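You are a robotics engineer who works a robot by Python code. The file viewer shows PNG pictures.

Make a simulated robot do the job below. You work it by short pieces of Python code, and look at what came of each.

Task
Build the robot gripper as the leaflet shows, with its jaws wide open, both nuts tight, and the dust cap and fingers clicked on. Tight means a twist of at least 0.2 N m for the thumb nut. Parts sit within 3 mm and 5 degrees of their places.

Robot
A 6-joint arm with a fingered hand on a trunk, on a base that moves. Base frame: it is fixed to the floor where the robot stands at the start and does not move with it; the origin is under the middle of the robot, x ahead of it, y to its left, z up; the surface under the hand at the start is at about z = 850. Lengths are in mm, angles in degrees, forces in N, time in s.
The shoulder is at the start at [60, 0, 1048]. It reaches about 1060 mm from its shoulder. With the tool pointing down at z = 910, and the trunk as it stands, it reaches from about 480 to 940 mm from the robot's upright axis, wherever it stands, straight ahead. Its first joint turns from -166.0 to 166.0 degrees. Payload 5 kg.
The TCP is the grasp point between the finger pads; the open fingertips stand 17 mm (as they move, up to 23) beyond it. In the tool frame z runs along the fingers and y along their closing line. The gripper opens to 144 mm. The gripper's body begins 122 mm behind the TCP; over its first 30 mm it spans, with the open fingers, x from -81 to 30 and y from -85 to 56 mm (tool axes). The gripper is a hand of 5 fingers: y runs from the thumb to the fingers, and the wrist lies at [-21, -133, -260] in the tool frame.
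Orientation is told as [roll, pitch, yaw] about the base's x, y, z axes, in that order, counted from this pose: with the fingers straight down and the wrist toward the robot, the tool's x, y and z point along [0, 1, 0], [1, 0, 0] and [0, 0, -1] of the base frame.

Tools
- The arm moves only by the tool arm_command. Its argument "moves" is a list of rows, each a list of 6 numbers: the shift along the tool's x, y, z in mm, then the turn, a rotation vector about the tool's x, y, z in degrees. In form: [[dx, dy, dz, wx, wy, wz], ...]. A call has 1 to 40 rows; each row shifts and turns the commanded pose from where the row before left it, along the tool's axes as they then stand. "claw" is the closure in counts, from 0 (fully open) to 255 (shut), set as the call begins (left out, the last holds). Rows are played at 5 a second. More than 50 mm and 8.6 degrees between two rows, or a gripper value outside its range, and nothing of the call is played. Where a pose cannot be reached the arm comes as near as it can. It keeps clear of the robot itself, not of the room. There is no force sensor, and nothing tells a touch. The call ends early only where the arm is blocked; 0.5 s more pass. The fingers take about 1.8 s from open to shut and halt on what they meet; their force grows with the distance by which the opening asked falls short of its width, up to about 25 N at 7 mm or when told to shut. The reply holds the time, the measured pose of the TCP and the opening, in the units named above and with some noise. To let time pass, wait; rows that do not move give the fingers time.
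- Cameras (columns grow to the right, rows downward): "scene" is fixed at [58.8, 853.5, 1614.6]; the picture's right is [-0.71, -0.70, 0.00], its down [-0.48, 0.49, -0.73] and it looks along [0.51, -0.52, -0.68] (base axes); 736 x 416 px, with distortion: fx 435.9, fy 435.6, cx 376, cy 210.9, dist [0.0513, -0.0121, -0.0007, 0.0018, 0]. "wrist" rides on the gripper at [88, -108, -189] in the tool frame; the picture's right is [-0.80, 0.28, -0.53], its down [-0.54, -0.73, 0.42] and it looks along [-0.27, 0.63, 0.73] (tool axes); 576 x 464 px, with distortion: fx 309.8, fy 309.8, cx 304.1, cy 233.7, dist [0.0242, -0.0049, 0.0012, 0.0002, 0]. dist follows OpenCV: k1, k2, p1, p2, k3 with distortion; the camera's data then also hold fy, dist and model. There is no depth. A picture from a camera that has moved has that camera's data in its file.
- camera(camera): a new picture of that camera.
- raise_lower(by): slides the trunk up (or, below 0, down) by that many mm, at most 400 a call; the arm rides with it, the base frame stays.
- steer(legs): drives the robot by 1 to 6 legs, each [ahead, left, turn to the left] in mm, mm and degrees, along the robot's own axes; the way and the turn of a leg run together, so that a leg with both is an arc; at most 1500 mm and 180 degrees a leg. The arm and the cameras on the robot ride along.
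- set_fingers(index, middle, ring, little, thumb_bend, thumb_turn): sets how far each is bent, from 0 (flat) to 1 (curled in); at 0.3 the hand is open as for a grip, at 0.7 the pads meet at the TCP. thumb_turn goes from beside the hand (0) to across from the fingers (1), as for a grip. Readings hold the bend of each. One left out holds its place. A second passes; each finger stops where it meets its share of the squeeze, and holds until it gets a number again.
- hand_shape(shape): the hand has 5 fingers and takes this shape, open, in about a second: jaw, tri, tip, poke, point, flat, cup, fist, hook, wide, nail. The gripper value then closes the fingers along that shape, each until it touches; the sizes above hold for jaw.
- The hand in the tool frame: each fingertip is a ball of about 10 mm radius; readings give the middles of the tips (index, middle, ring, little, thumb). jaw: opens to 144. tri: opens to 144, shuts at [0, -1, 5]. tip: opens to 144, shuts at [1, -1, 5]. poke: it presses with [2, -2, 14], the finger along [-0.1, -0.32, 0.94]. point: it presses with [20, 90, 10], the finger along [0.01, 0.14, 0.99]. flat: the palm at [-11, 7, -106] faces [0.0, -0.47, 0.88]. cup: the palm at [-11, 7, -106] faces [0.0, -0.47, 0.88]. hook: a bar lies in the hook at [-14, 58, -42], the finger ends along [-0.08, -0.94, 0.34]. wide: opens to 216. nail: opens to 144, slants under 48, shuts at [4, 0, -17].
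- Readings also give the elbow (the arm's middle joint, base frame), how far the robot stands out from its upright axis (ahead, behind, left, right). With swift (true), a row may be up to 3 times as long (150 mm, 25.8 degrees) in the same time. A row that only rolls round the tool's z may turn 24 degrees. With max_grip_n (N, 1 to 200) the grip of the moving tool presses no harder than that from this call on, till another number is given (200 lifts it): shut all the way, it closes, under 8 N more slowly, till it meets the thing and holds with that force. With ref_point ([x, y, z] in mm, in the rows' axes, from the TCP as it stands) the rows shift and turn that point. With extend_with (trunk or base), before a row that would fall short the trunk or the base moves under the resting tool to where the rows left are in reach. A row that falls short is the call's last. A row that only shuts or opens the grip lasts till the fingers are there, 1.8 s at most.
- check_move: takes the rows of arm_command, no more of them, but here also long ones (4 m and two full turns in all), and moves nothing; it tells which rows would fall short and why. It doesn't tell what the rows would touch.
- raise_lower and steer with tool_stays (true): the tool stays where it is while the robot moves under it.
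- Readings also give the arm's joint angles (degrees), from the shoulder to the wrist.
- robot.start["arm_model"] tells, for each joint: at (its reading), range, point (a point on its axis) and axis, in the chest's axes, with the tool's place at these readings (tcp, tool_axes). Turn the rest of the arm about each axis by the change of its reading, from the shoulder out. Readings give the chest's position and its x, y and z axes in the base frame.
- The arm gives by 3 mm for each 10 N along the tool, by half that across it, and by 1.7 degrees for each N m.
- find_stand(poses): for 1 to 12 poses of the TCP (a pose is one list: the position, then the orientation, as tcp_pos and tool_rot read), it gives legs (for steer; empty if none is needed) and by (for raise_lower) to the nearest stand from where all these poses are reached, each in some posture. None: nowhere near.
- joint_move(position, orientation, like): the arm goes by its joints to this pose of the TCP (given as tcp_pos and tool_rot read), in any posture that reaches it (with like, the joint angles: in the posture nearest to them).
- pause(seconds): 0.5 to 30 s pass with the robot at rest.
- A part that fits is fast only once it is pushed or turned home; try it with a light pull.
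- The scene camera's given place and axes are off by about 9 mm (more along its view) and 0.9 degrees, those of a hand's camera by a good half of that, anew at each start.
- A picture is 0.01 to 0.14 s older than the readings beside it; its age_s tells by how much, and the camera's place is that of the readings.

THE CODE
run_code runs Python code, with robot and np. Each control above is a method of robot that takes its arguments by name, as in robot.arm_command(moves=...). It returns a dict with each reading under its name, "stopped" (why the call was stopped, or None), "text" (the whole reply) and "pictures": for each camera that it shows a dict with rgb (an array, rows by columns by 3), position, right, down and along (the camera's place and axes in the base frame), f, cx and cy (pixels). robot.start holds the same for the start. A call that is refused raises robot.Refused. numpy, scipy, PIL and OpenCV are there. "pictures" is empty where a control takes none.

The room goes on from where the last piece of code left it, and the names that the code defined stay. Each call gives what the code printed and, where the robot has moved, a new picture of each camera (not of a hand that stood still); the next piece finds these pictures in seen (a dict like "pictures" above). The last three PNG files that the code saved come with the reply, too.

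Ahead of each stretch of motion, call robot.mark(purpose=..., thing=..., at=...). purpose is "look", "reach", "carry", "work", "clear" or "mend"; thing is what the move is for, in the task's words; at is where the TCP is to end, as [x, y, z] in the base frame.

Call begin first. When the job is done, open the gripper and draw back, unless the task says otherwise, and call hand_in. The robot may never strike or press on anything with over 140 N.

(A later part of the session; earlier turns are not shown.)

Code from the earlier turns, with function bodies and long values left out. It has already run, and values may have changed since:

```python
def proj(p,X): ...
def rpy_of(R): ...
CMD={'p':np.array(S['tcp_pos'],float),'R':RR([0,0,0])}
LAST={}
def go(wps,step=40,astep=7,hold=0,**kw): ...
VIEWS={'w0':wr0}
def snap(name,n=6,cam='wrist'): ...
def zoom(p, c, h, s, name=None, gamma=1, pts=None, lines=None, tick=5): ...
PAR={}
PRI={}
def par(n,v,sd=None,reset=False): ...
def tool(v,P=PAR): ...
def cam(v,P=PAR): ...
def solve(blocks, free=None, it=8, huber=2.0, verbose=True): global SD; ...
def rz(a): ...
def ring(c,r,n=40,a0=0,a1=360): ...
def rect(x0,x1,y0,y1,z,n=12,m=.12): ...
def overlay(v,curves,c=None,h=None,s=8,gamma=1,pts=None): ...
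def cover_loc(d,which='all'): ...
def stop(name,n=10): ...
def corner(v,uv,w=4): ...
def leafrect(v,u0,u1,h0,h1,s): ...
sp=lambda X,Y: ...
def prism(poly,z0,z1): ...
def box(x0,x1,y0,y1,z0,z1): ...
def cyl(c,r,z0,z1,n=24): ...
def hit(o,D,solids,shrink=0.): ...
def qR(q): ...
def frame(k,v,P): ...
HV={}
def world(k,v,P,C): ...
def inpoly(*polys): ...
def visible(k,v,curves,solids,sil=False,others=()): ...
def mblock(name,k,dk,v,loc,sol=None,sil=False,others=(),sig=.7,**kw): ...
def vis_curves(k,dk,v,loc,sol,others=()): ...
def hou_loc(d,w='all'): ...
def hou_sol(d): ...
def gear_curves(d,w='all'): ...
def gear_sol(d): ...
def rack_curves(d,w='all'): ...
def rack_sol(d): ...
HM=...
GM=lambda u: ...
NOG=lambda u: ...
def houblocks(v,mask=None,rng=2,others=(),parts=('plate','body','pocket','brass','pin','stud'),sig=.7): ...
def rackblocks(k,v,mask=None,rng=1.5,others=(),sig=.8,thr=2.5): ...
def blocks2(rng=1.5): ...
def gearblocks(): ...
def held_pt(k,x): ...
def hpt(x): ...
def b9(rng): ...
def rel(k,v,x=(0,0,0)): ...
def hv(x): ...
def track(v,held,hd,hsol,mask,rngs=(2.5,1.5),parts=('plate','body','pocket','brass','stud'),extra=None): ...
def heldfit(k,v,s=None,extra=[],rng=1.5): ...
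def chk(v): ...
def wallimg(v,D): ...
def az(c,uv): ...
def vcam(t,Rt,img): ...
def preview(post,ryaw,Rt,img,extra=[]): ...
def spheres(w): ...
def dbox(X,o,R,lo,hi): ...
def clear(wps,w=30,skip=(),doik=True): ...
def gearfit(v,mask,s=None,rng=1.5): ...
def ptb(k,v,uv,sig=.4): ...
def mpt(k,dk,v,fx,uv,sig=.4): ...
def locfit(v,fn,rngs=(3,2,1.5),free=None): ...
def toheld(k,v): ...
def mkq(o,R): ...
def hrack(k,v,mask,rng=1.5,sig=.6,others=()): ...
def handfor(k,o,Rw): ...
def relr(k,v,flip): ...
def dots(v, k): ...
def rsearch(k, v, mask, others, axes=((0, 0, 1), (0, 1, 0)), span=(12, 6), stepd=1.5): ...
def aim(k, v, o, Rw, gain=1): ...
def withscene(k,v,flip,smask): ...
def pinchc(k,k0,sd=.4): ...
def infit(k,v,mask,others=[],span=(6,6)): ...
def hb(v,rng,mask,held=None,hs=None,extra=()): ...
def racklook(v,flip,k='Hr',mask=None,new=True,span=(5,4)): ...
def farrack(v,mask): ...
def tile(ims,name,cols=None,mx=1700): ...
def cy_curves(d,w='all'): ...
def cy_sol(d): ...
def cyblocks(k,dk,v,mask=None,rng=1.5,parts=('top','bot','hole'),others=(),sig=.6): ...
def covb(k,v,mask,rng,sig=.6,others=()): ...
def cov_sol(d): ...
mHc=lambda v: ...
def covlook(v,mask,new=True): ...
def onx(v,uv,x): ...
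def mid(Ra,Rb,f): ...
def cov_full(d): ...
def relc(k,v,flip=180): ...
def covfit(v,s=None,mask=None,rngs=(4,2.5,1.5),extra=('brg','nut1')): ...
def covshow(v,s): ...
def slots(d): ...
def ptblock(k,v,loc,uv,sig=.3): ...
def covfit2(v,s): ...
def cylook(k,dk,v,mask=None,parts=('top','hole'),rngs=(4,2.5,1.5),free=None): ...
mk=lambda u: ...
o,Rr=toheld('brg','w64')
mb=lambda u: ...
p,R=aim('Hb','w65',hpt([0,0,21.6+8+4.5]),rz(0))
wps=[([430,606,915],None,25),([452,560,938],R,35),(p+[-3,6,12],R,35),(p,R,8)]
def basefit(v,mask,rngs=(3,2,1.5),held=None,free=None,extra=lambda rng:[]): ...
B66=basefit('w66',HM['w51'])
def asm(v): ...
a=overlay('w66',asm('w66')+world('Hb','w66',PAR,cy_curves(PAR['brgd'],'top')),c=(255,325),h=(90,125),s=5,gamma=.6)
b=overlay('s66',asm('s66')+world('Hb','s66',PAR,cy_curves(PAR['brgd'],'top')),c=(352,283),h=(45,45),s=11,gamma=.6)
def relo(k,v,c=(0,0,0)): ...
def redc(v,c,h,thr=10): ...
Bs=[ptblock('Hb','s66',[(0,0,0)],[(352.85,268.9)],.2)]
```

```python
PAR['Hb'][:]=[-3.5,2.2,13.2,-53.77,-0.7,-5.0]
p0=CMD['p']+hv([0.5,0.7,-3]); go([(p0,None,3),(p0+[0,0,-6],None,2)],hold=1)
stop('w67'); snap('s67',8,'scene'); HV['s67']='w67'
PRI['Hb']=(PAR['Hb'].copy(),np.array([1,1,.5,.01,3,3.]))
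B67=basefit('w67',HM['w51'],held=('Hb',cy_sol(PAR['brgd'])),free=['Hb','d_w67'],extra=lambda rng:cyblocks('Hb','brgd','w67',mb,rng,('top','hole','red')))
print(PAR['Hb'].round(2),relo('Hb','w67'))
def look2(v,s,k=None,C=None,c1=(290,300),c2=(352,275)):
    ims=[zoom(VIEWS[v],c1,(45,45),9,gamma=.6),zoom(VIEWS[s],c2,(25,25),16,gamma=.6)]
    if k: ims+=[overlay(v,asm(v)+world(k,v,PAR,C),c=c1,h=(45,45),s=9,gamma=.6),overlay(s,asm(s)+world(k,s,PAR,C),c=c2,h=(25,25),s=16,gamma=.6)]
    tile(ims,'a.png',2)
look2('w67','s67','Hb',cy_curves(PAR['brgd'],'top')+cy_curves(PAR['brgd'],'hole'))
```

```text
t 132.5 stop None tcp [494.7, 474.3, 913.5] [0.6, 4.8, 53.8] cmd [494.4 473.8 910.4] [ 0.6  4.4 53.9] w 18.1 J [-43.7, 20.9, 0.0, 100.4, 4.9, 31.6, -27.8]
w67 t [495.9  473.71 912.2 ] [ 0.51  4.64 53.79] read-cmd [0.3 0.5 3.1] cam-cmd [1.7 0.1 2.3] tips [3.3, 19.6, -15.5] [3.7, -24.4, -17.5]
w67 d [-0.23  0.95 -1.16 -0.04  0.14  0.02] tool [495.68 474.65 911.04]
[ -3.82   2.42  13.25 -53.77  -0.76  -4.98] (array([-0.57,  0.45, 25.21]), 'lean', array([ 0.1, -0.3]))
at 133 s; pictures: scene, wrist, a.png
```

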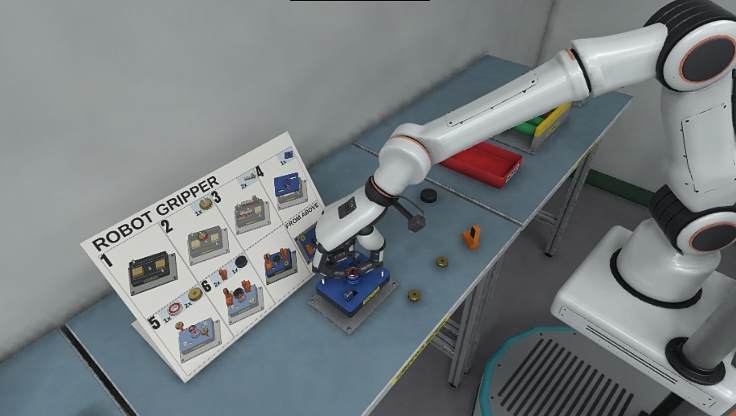

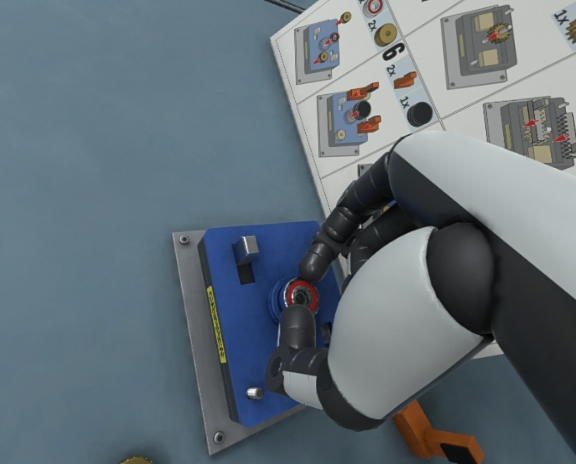

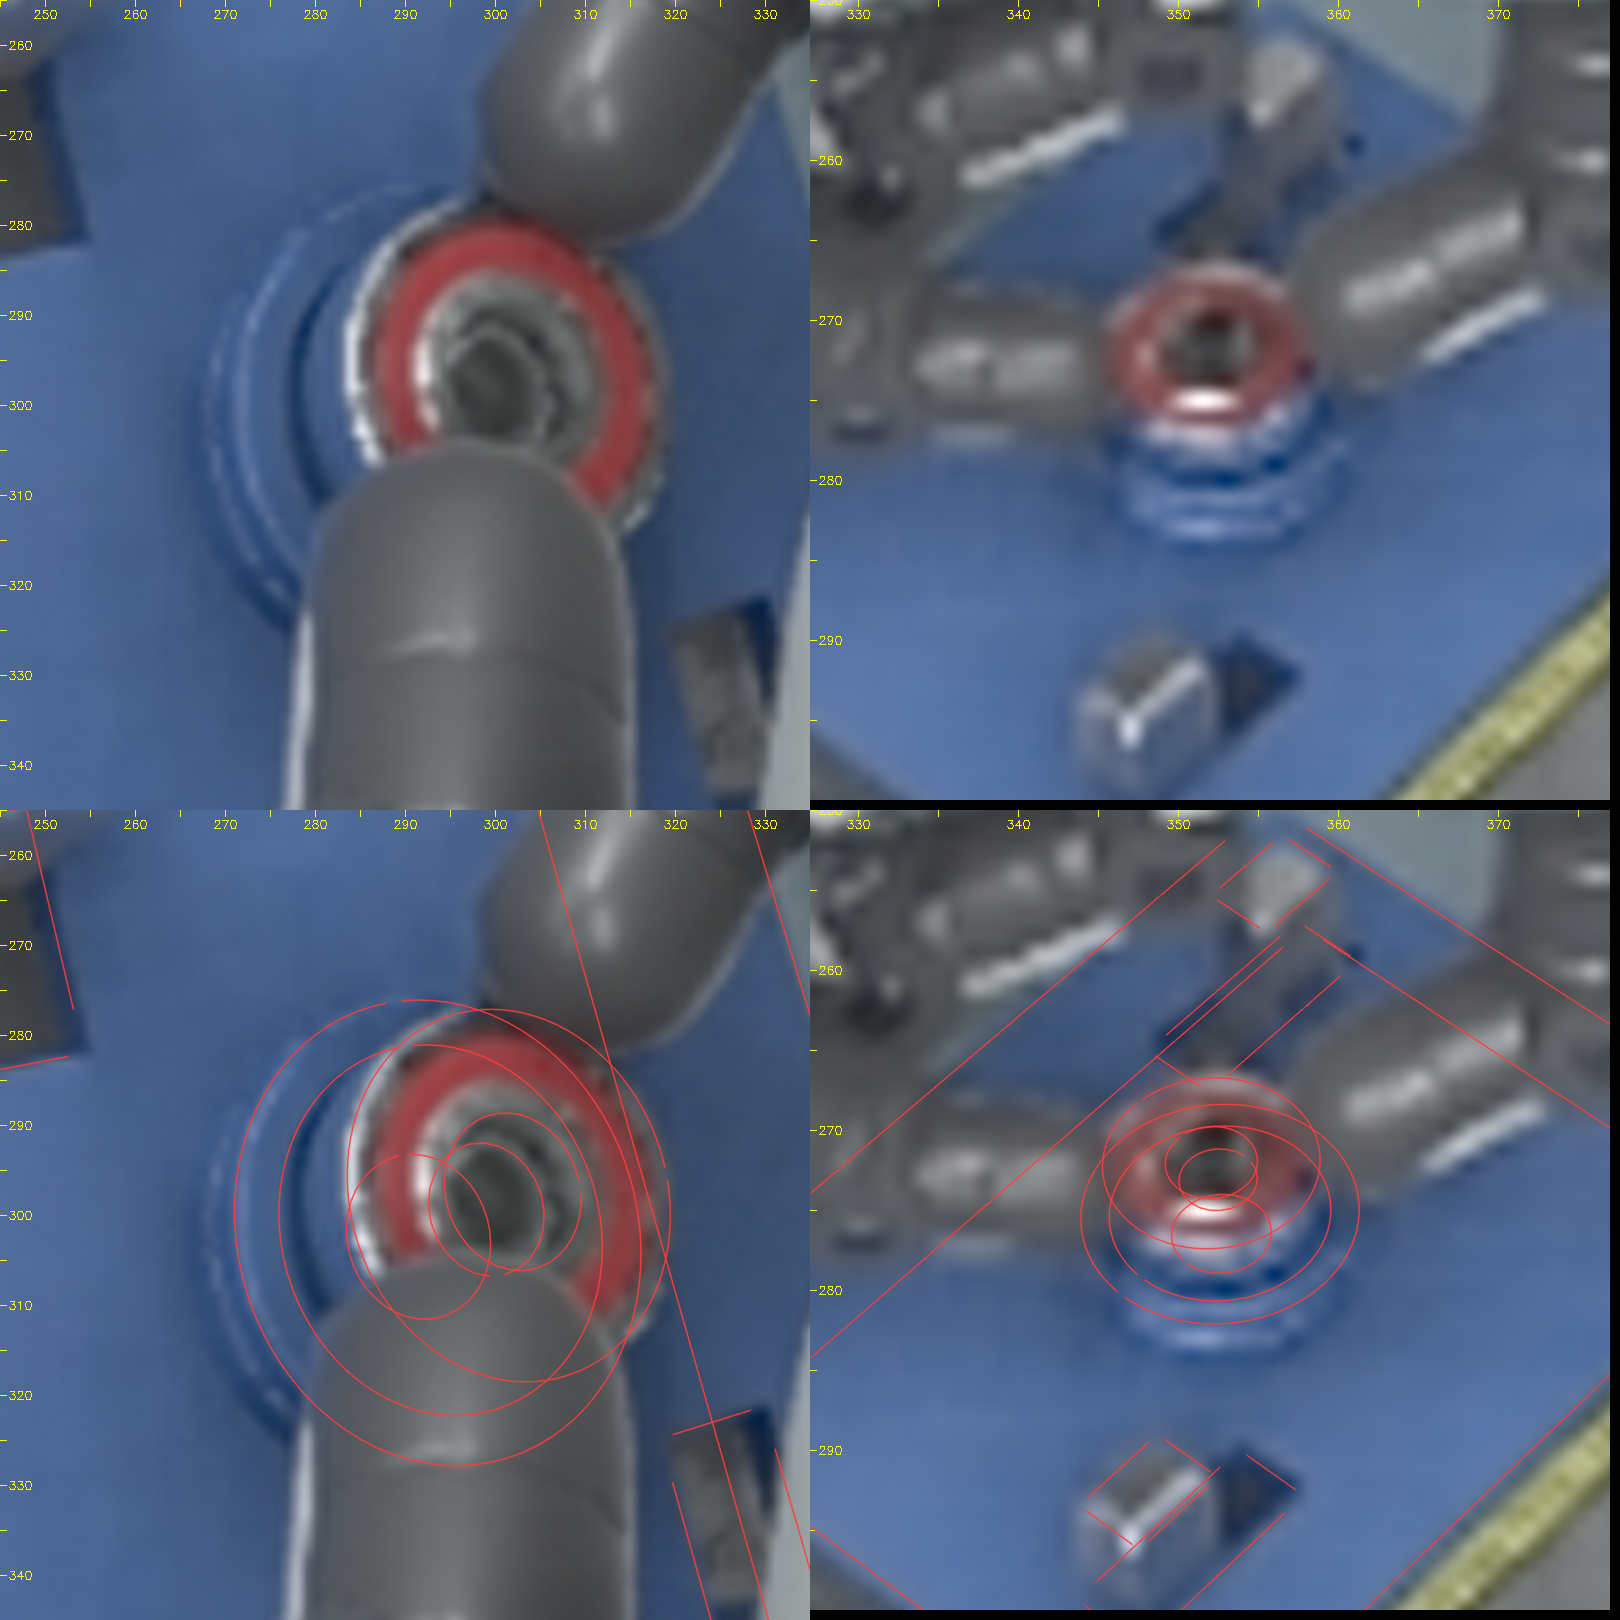

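```python
go([(CMD['p']+hv([0.4,-0.3,-6.5]),None,1.7)],hold=1)
stop('w68'); snap('s68',8,'scene'); HV['s68']='w68'
PRI['Hb']=(PAR['Hb'].copy(),np.array([1,1,1,.01,3,3.]))
B68=basefit('w68',HM['w51'],held=('Hb',cy_sol(PAR['brgd'])),free=['Hb','d_w68'],extra=lambda rng:cyblocks('Hb','brgd','w68',mb,rng,('top','hole','red')))
print(PAR['Hb'].round(2),relo('Hb','w68'))
look2('w68','s68','Hb',cy_curves(PAR['brgd'],'top')+cy_curves(PAR['brgd'],'hole'))
```

```text
t 133.6 stop None tcp [493.0, 475.1, 910.6] [0.5, 4.3, 53.7] cmd [494.2 473.4 903.9] [ 0.6  4.4 53.9] w 18.7 J [-43.6, 21.2, 0.0, 100.7, 5.4, 30.9, -28.0]
w68 t [495.02 473.96 907.99] [ 0.51  4.41 53.86] read-cmd [-1.2  1.7  6.7] cam-cmd [1.3 0.8 5.6] tips [4.1, 18.4, -16.1] [2.7, -24.1, -17.3]
w68 d [ 1.76  0.61 -0.06 -0.03  0.18  0.02] tool [496.78 474.57 907.93]
[ -4.23   2.65  13.34 -53.77  -3.46  -7.39] (array([-0.19,  1.07, 22.22]), 'lean', array([ 0.4, -4. ]))
at 134 s; pictures: scene, wrist, a.png
```

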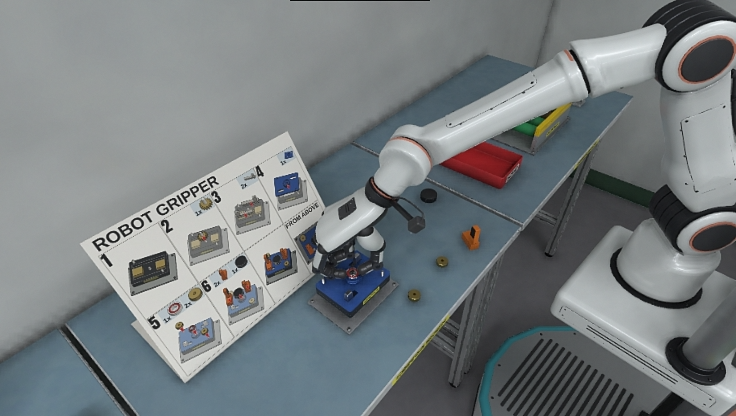

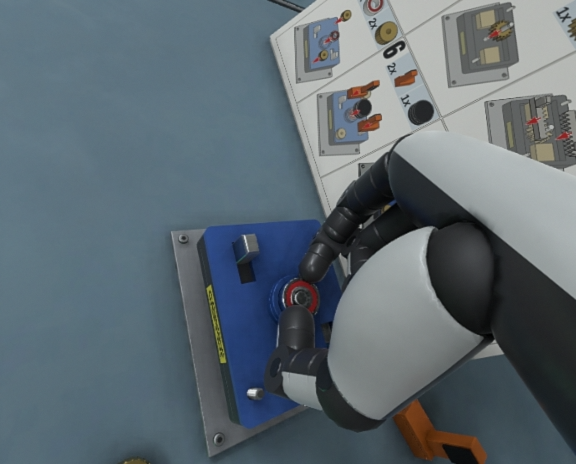

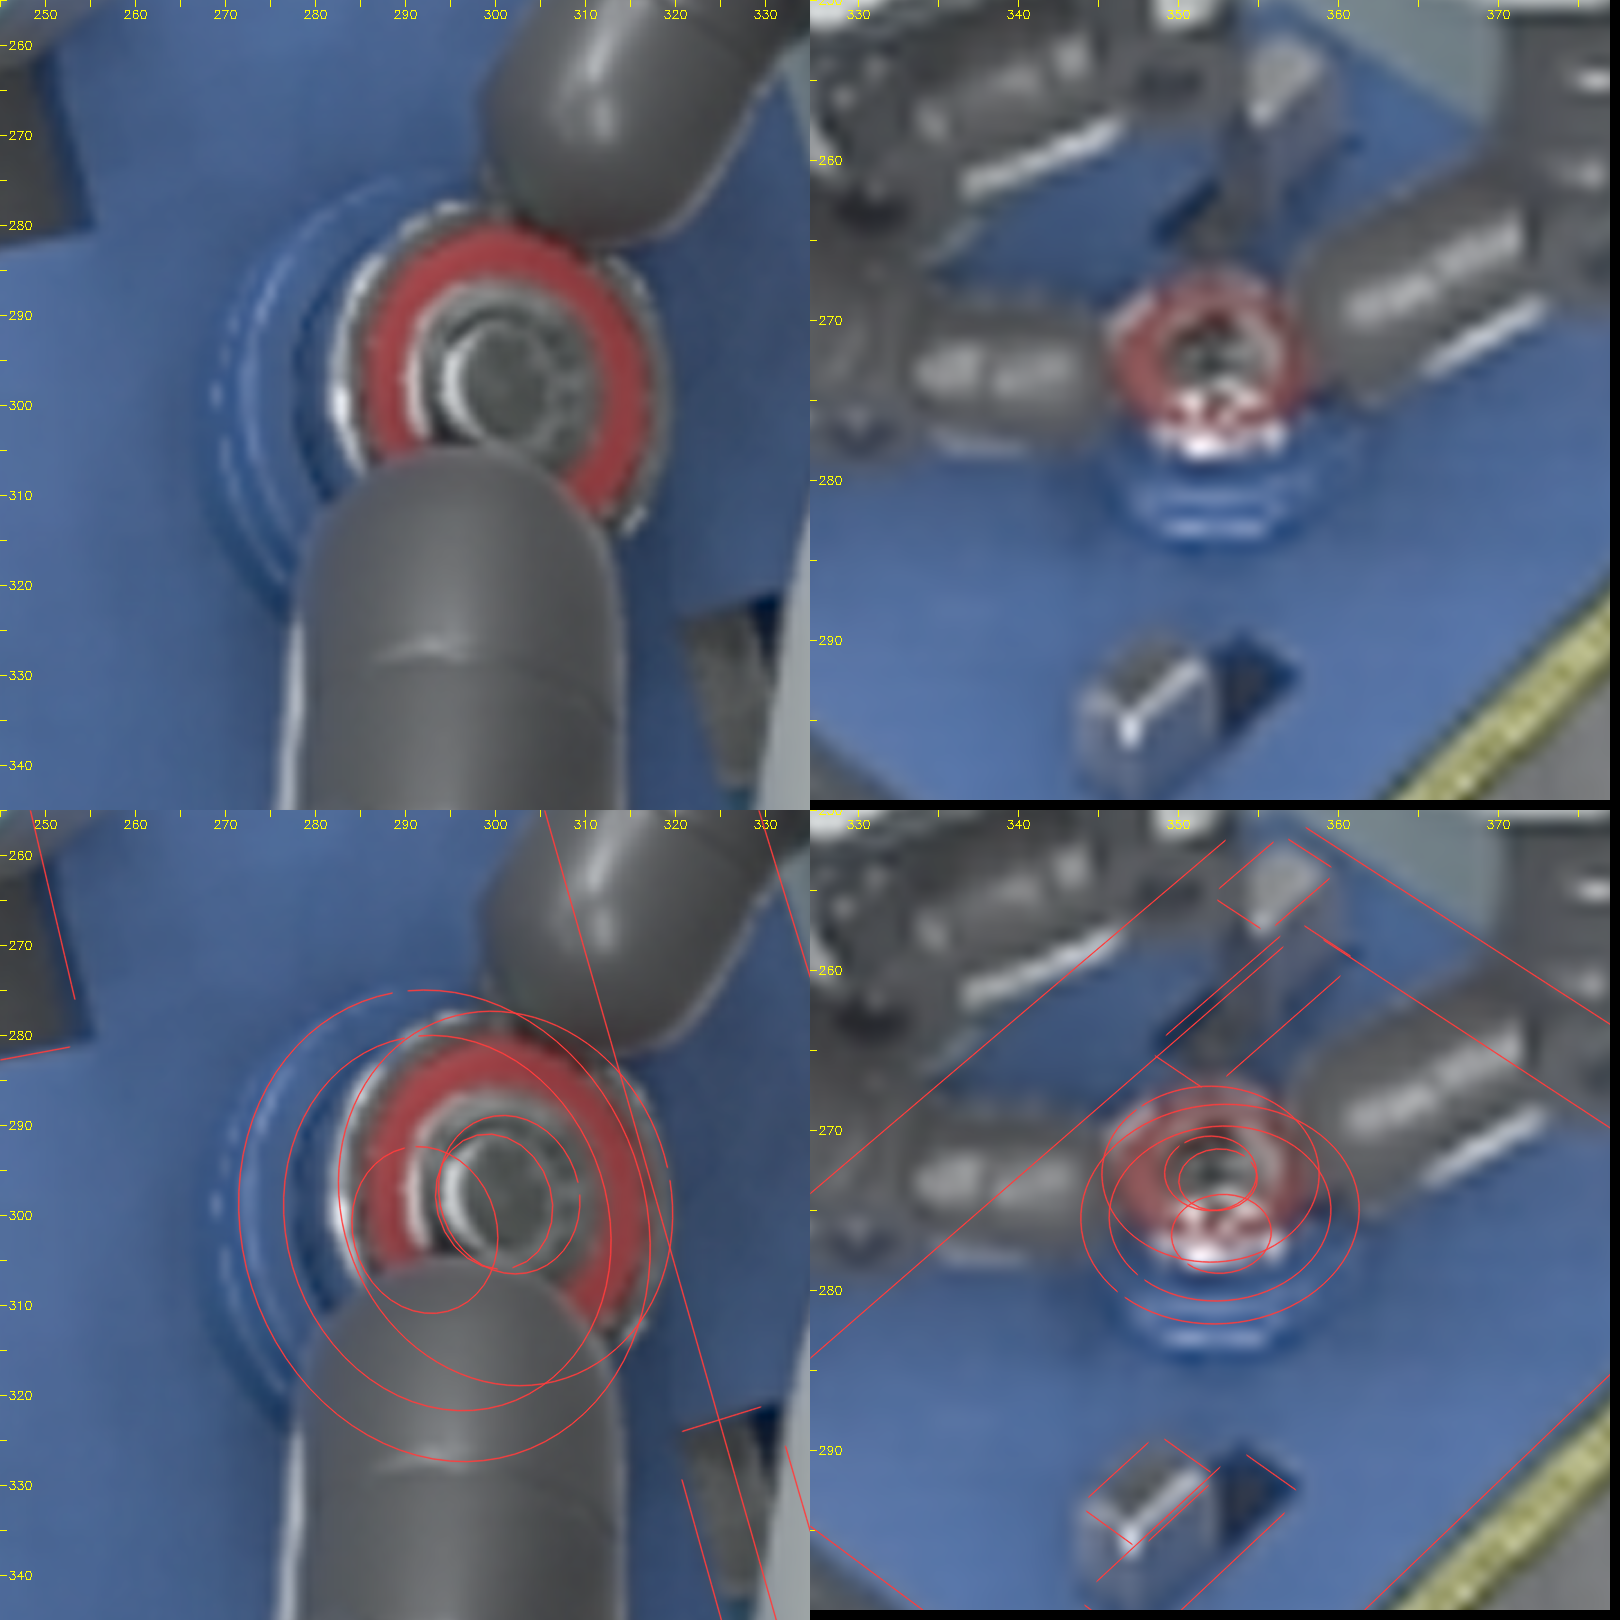

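```python
p0=CMD['p'].copy()
robot.mark(purpose='clear',thing='bearing',at=(p0+[0,0,17]).tolist())
go([(p0+[-.3,0,3],None,1),(p0+[-.5,0,17],None,7)],claw=200)
stop('w69'); snap('s69',8,'scene'); HV['s69']='w69'
B69=basefit('w69',HM['w51'])
par('bs',np.r_[hpt([0,0,20]),0,0,0],[1,1,3,.01,4,4],reset=True)
look2('w69','s69','bs',cy_curves(PAR['brgd'],'top')+cy_curves(PAR['brgd'],'hole'))
```

```text
t 136.3 stop None tcp [493.7, 473.5, 923.1] [0.6, 4.6, 53.9] cmd [493.7 473.4 920.9] [ 0.6  4.4 53.9] w 31.4 J [-43.7, 20.0, 0.0, 100.2, 4.1, 33.0, -27.7]
w69 t [494.89 472.87 922.23] [ 0.44  4.7  53.84] read-cmd [0.  0.1 2.2] cam-cmd [ 1.3 -0.8  1.8] tips [2.8, 26.2, -16.2] [3.3, -26.9, -17.7]
w69 d [-0.01  0.63 -0.86 -0.01  0.11  0.02] tool [494.88 473.5  921.37]
at 136 s; pictures: scene, wrist, a.png
```

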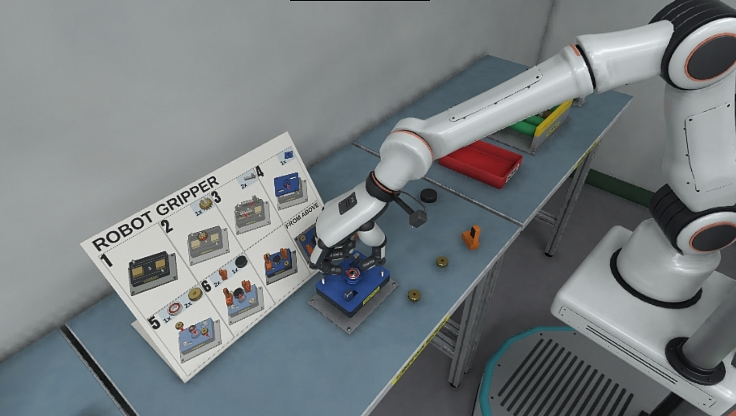

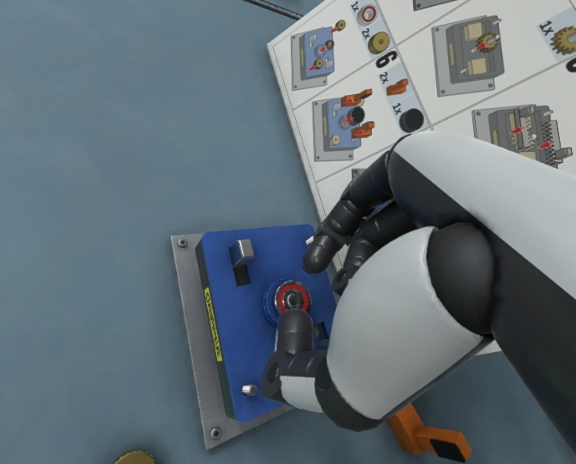

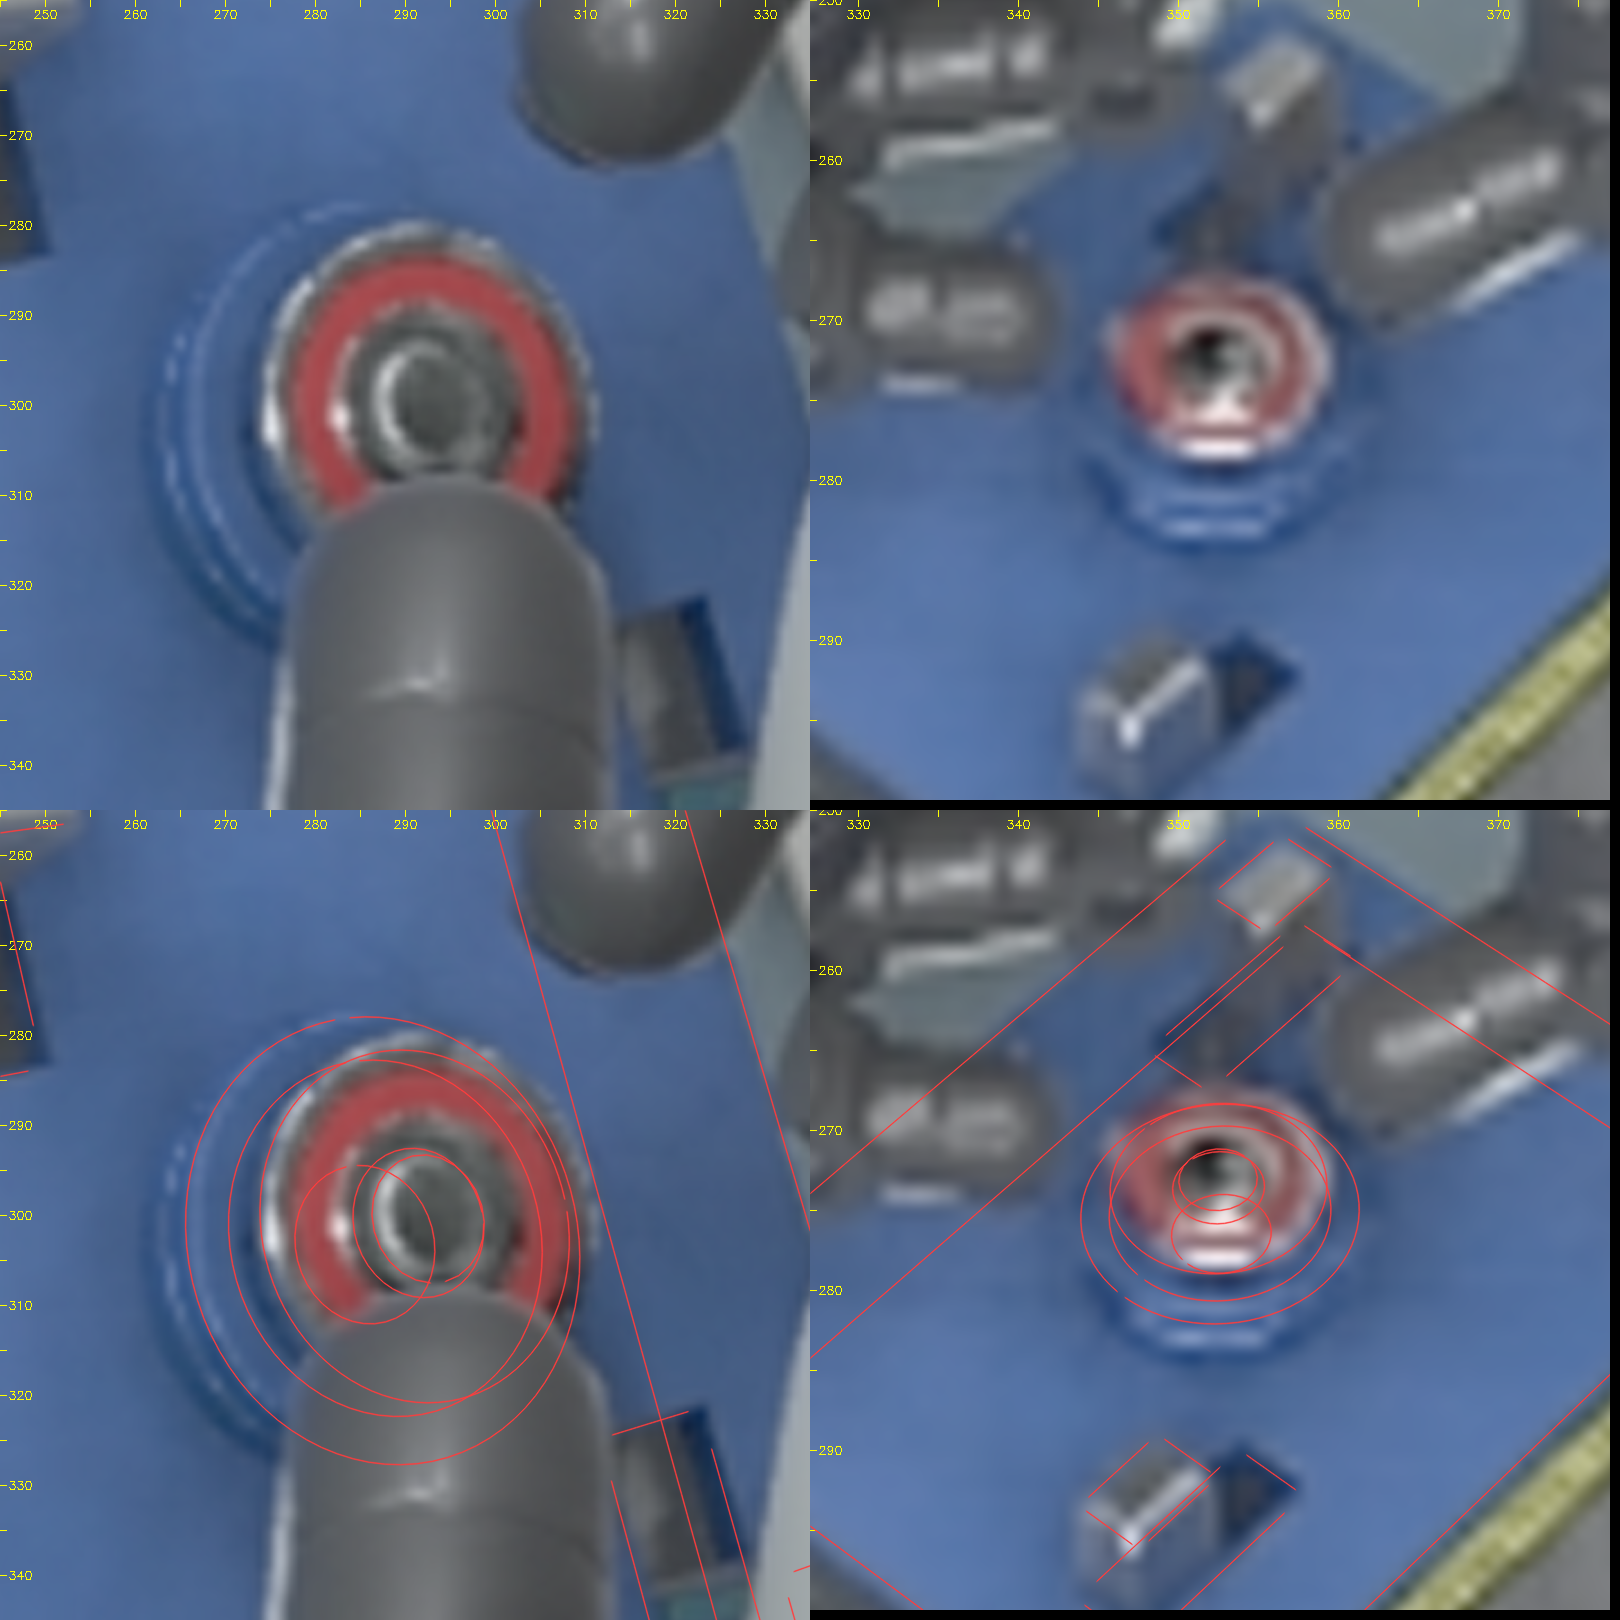

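```python
PAR['bs'][2]+=2.5; PRI['bs']=(PAR['bs'].copy(),np.array([1,1,2,.01,8,8.]))
m69=lambda u:u[1]<306 or (u[1]<310 and abs(u[0]-293)>11)
for rng in (3,2,1.2):
    B=cyblocks('bs','brgd','w69',m69,rng,('top','red'))+[mblock('bsr','bs','brgd','s69',lambda d:[ring((0,0,0),d[3],70)],None,rng=1.2,mode='red',sig=.7,thr=3)]
    solve(B,free=['bs'],it=4,verbose=False)
print(relo('bs','w69'),SD)
look2('w69','s69','bs',cy_curves(PAR['brgd'],'top')+cy_curves(PAR['brgd'],'red')+cy_curves(PAR['brgd'],'bot'))
```

```text
(array([-0.14, -0.23, 22.64]), 'lean', array([-3.7, -6.6])) {'bs': array([0.3070085 , 0.10718251, 0.5370417 , 0.01      , 1.40968686, 0.78589937])}
at 136 s; pictures: a.png
```

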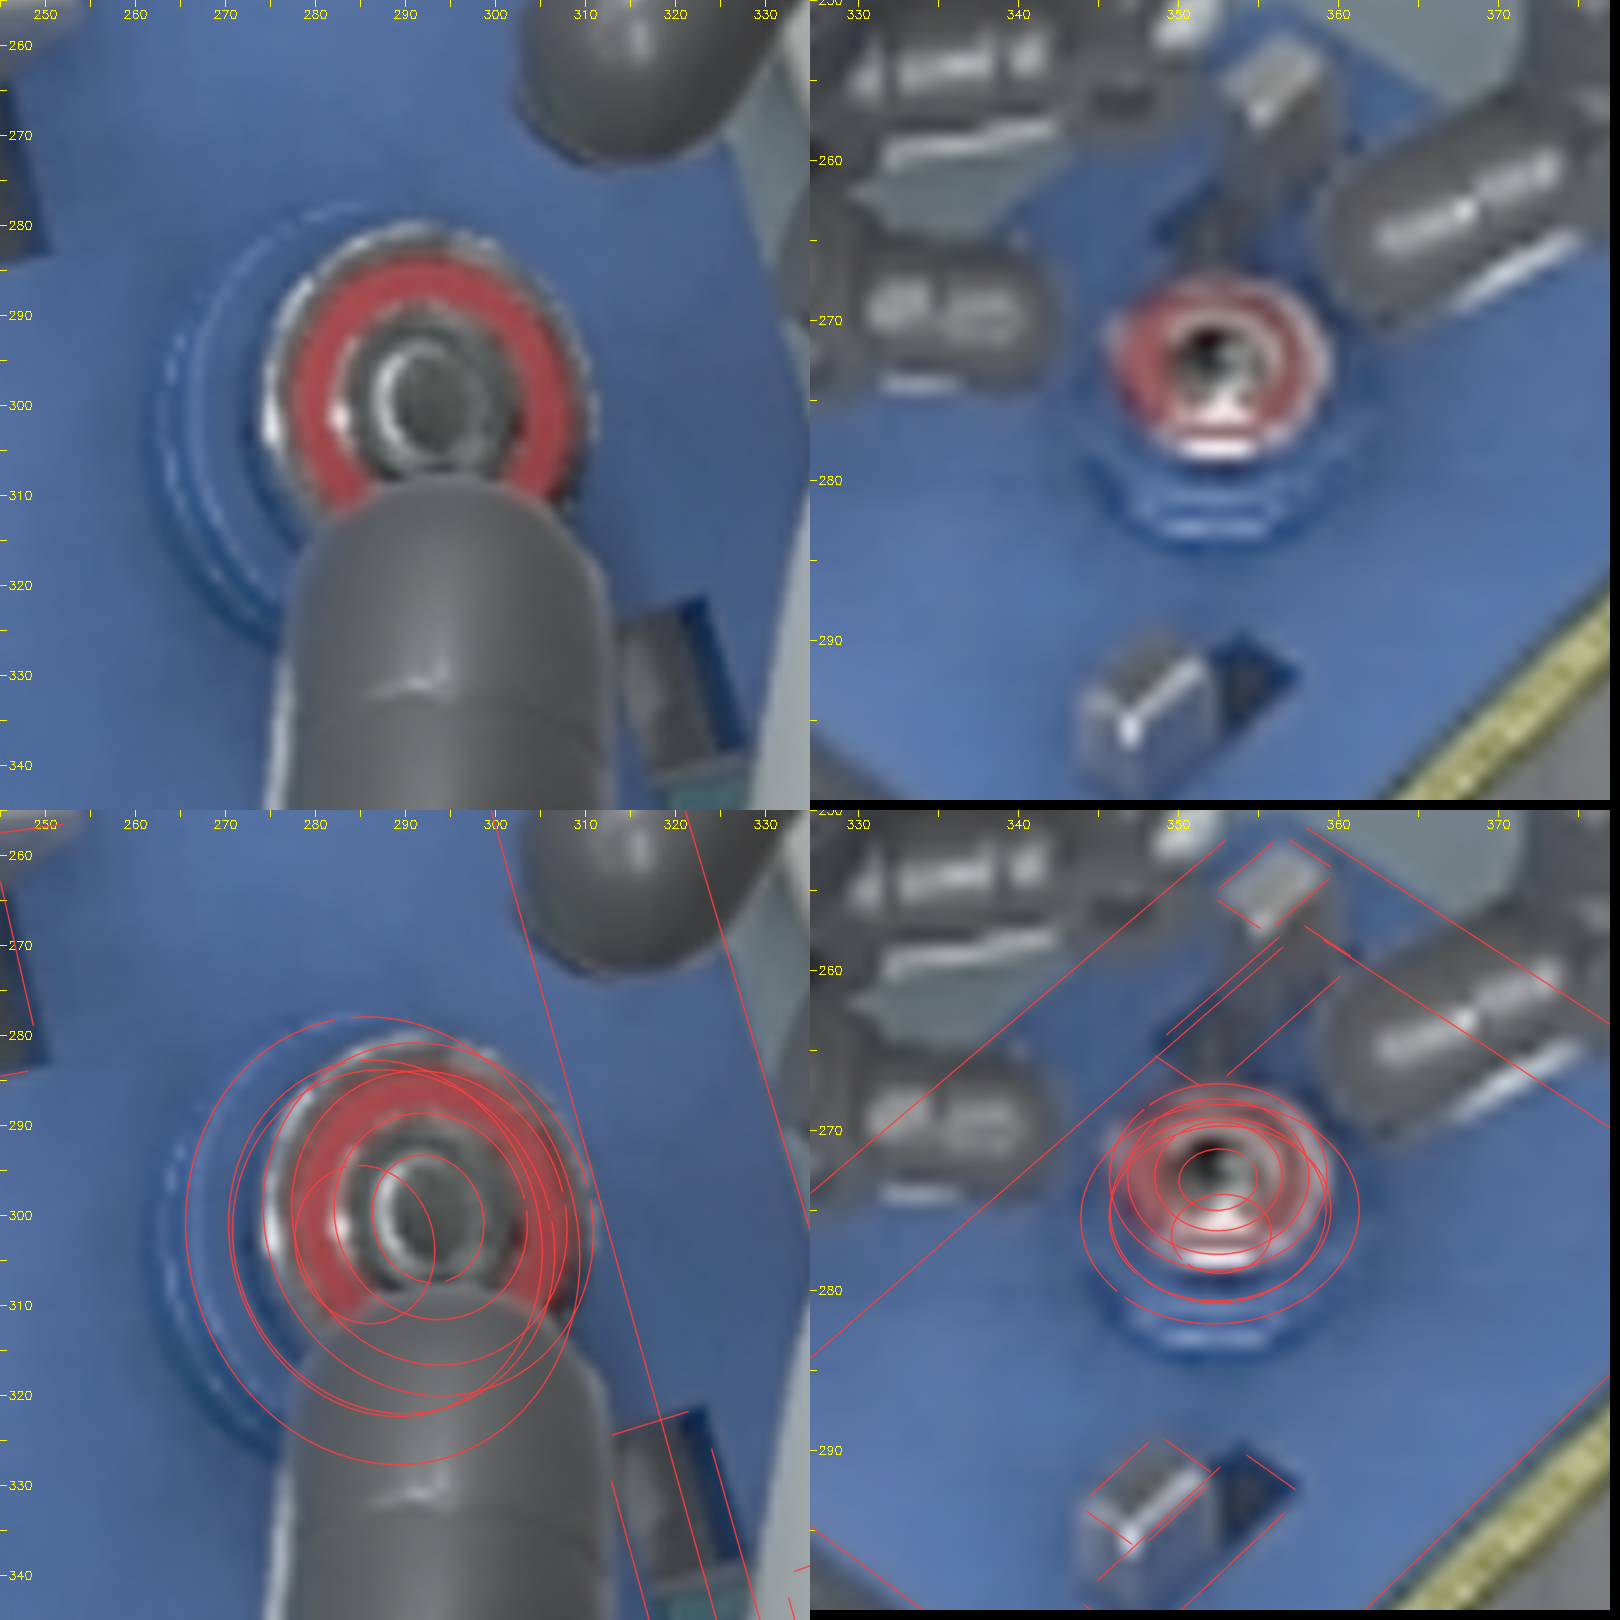

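```python
p0=CMD['p'].copy(); hi=np.array([.90,-.43,0])
p1=p0+[8.2,-4.8,0]; p2=p1+[0,0,-5.8]; p3=p2-2.2*hi+[0,0,-.8]
robot.mark(purpose='work',thing='bearing',at=p3.tolist())
go([(p1,None,3),(p2,None,1.5),(p3,None,.8)],hold=1,claw=250)
stop('w70'); snap('s70',8,'scene'); HV['s70']='w70'
B70=basefit('w70',HM['w51'])
look2('w70','s70','bs',cy_curves(PAR['brgd'],'top')+cy_curves(PAR['brgd'],'red'))
```

```text
t 138.8 stop None tcp [498.8, 469.5, 916.6] [0.7, 4.4, 53.8] cmd [499.9 469.6 914.3] [ 0.6  4.4 53.9] w 3.8 J [-42.9, 20.8, 0.0, 100.1, 5.4, 32.2, -29.1]
w70 t [500.66 469.33 916.05] [ 0.51  4.48 53.8 ] read-cmd [-1.1 -0.1  2.3] cam-cmd [1.  0.3 3. ] tips [5.4, 11.3, -16.2] [3.3, -12.0, -17.9]
w70 d [ 0.98  1.04 -1.09 -0.04  0.14  0.05] tool [501.64 470.37 914.96]
at 139 s; pictures: scene, wrist, a.png
```

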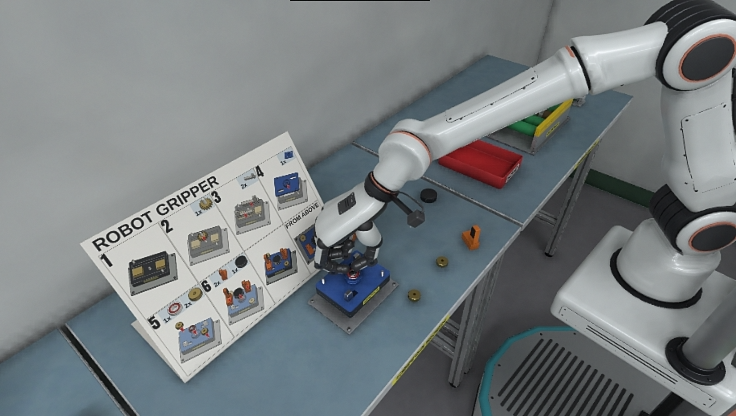

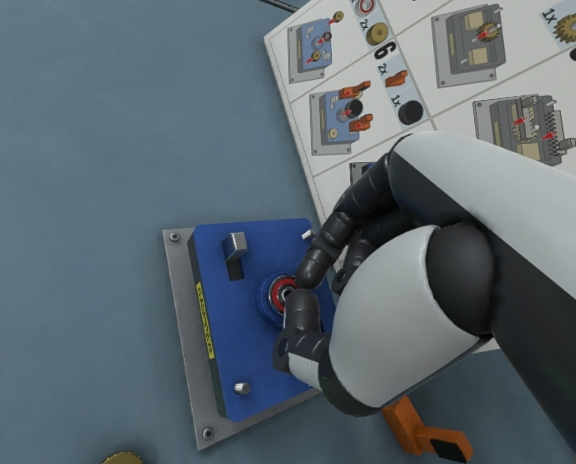

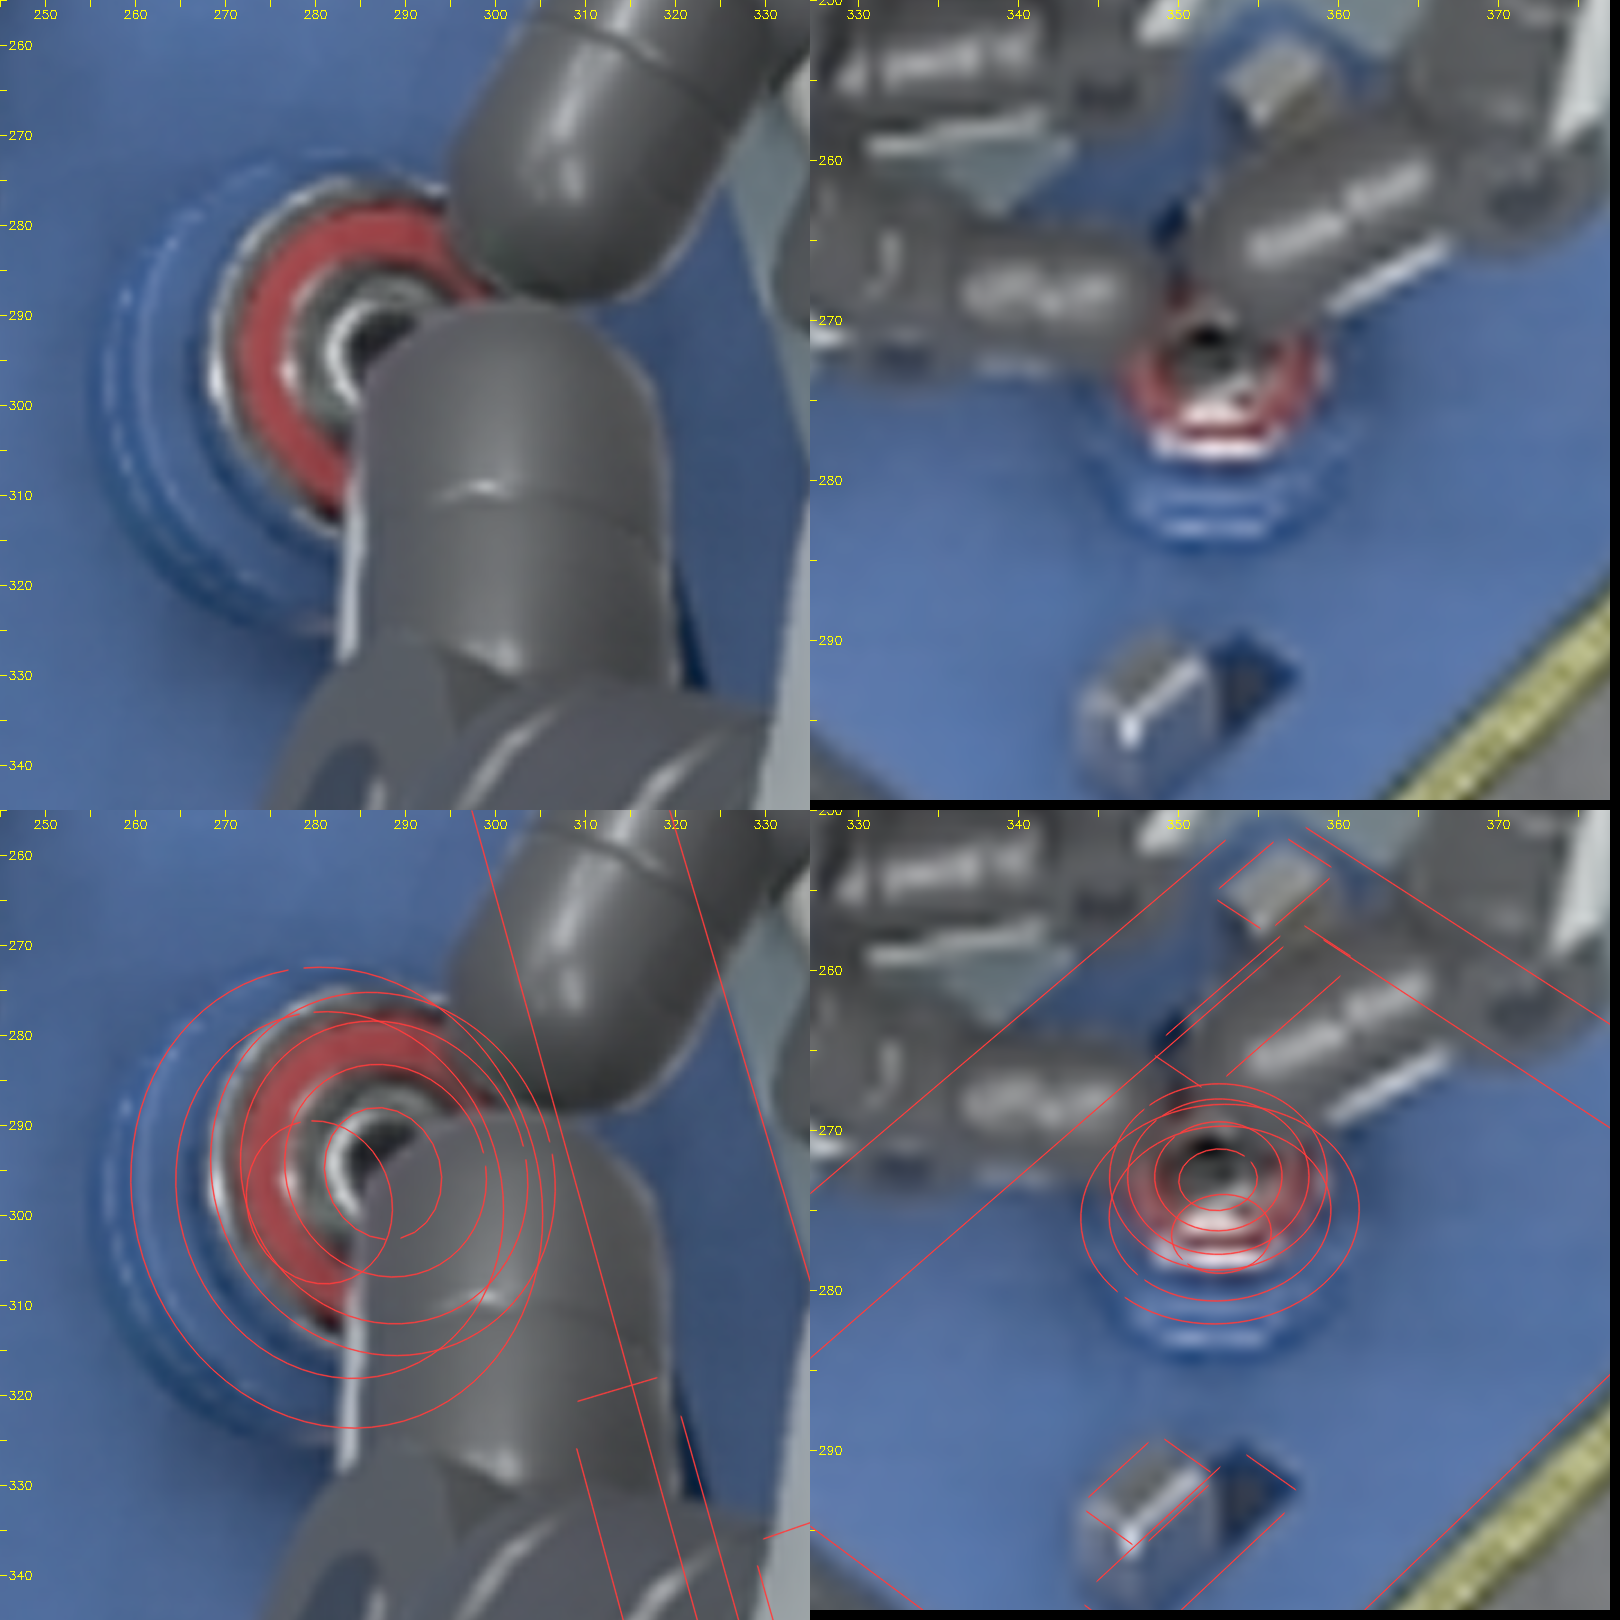

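```python
t,Rt=tool('w70'); idx=t+Rt@np.array(LAST['r']['fingertips'][0]); print(idx-PAR['hou'][:3])
d=np.r_[PAR['hou'][:2]+[11.6,-4.2]-idx[:2],0]; print(d)
p0=CMD['p'].copy(); p1=p0+d*.5+[0,0,1.5]; p2=p0+d+[0,0,1]; p3=p2+[0,0,-4]; p4=p3-2.0*hi+[0,0,-1.0]
go([(p1,None,7),(p2,None,7),(p3,None,1.4),(p4,None,.8)],hold=1)
stop('w71'); snap('s71',8,'scene'); HV['s71']='w71'
B71=basefit('w71',HM['w51'])
t,Rt=tool('w71'); idx=t+Rt@np.array(LAST['r']['fingertips'][0]); print(idx-PAR['hou'][:3])
look2('w71','s71','bs',cy_curves(PAR['brgd'],'top')+cy_curves(PAR['brgd'],'red'))
```

```text
[12.99186618 10.38737554 30.88283806]
[ -1.39186618 -14.58737554   0.        ]
t 141.4 stop None tcp [495.0, 455.3, 912.5] [0.7, 4.5, 53.8] cmd [496.7 455.8 910.3] [ 0.6  4.4 53.9] w 3.7 J [-42.0, 19.3, 0.0, 102.8, 7.2, 31.1, -31.2]
w71 t [497.63 454.7  912.  ] [ 0.51  4.64 53.73] read-cmd [-1.7 -0.5  2.2] cam-cmd [ 2.1 -2.   2.9] tips [5.4, 11.3, -16.2] [3.2, -13.1, -18.2]
w71 d [ 0.97  0.63 -1.32 -0.02  0.17  0.05] tool [498.6  455.32 910.68]
[ 9.9993324  -4.63744117 26.56671561]
at 141 s; pictures: scene, wrist, a.png
```

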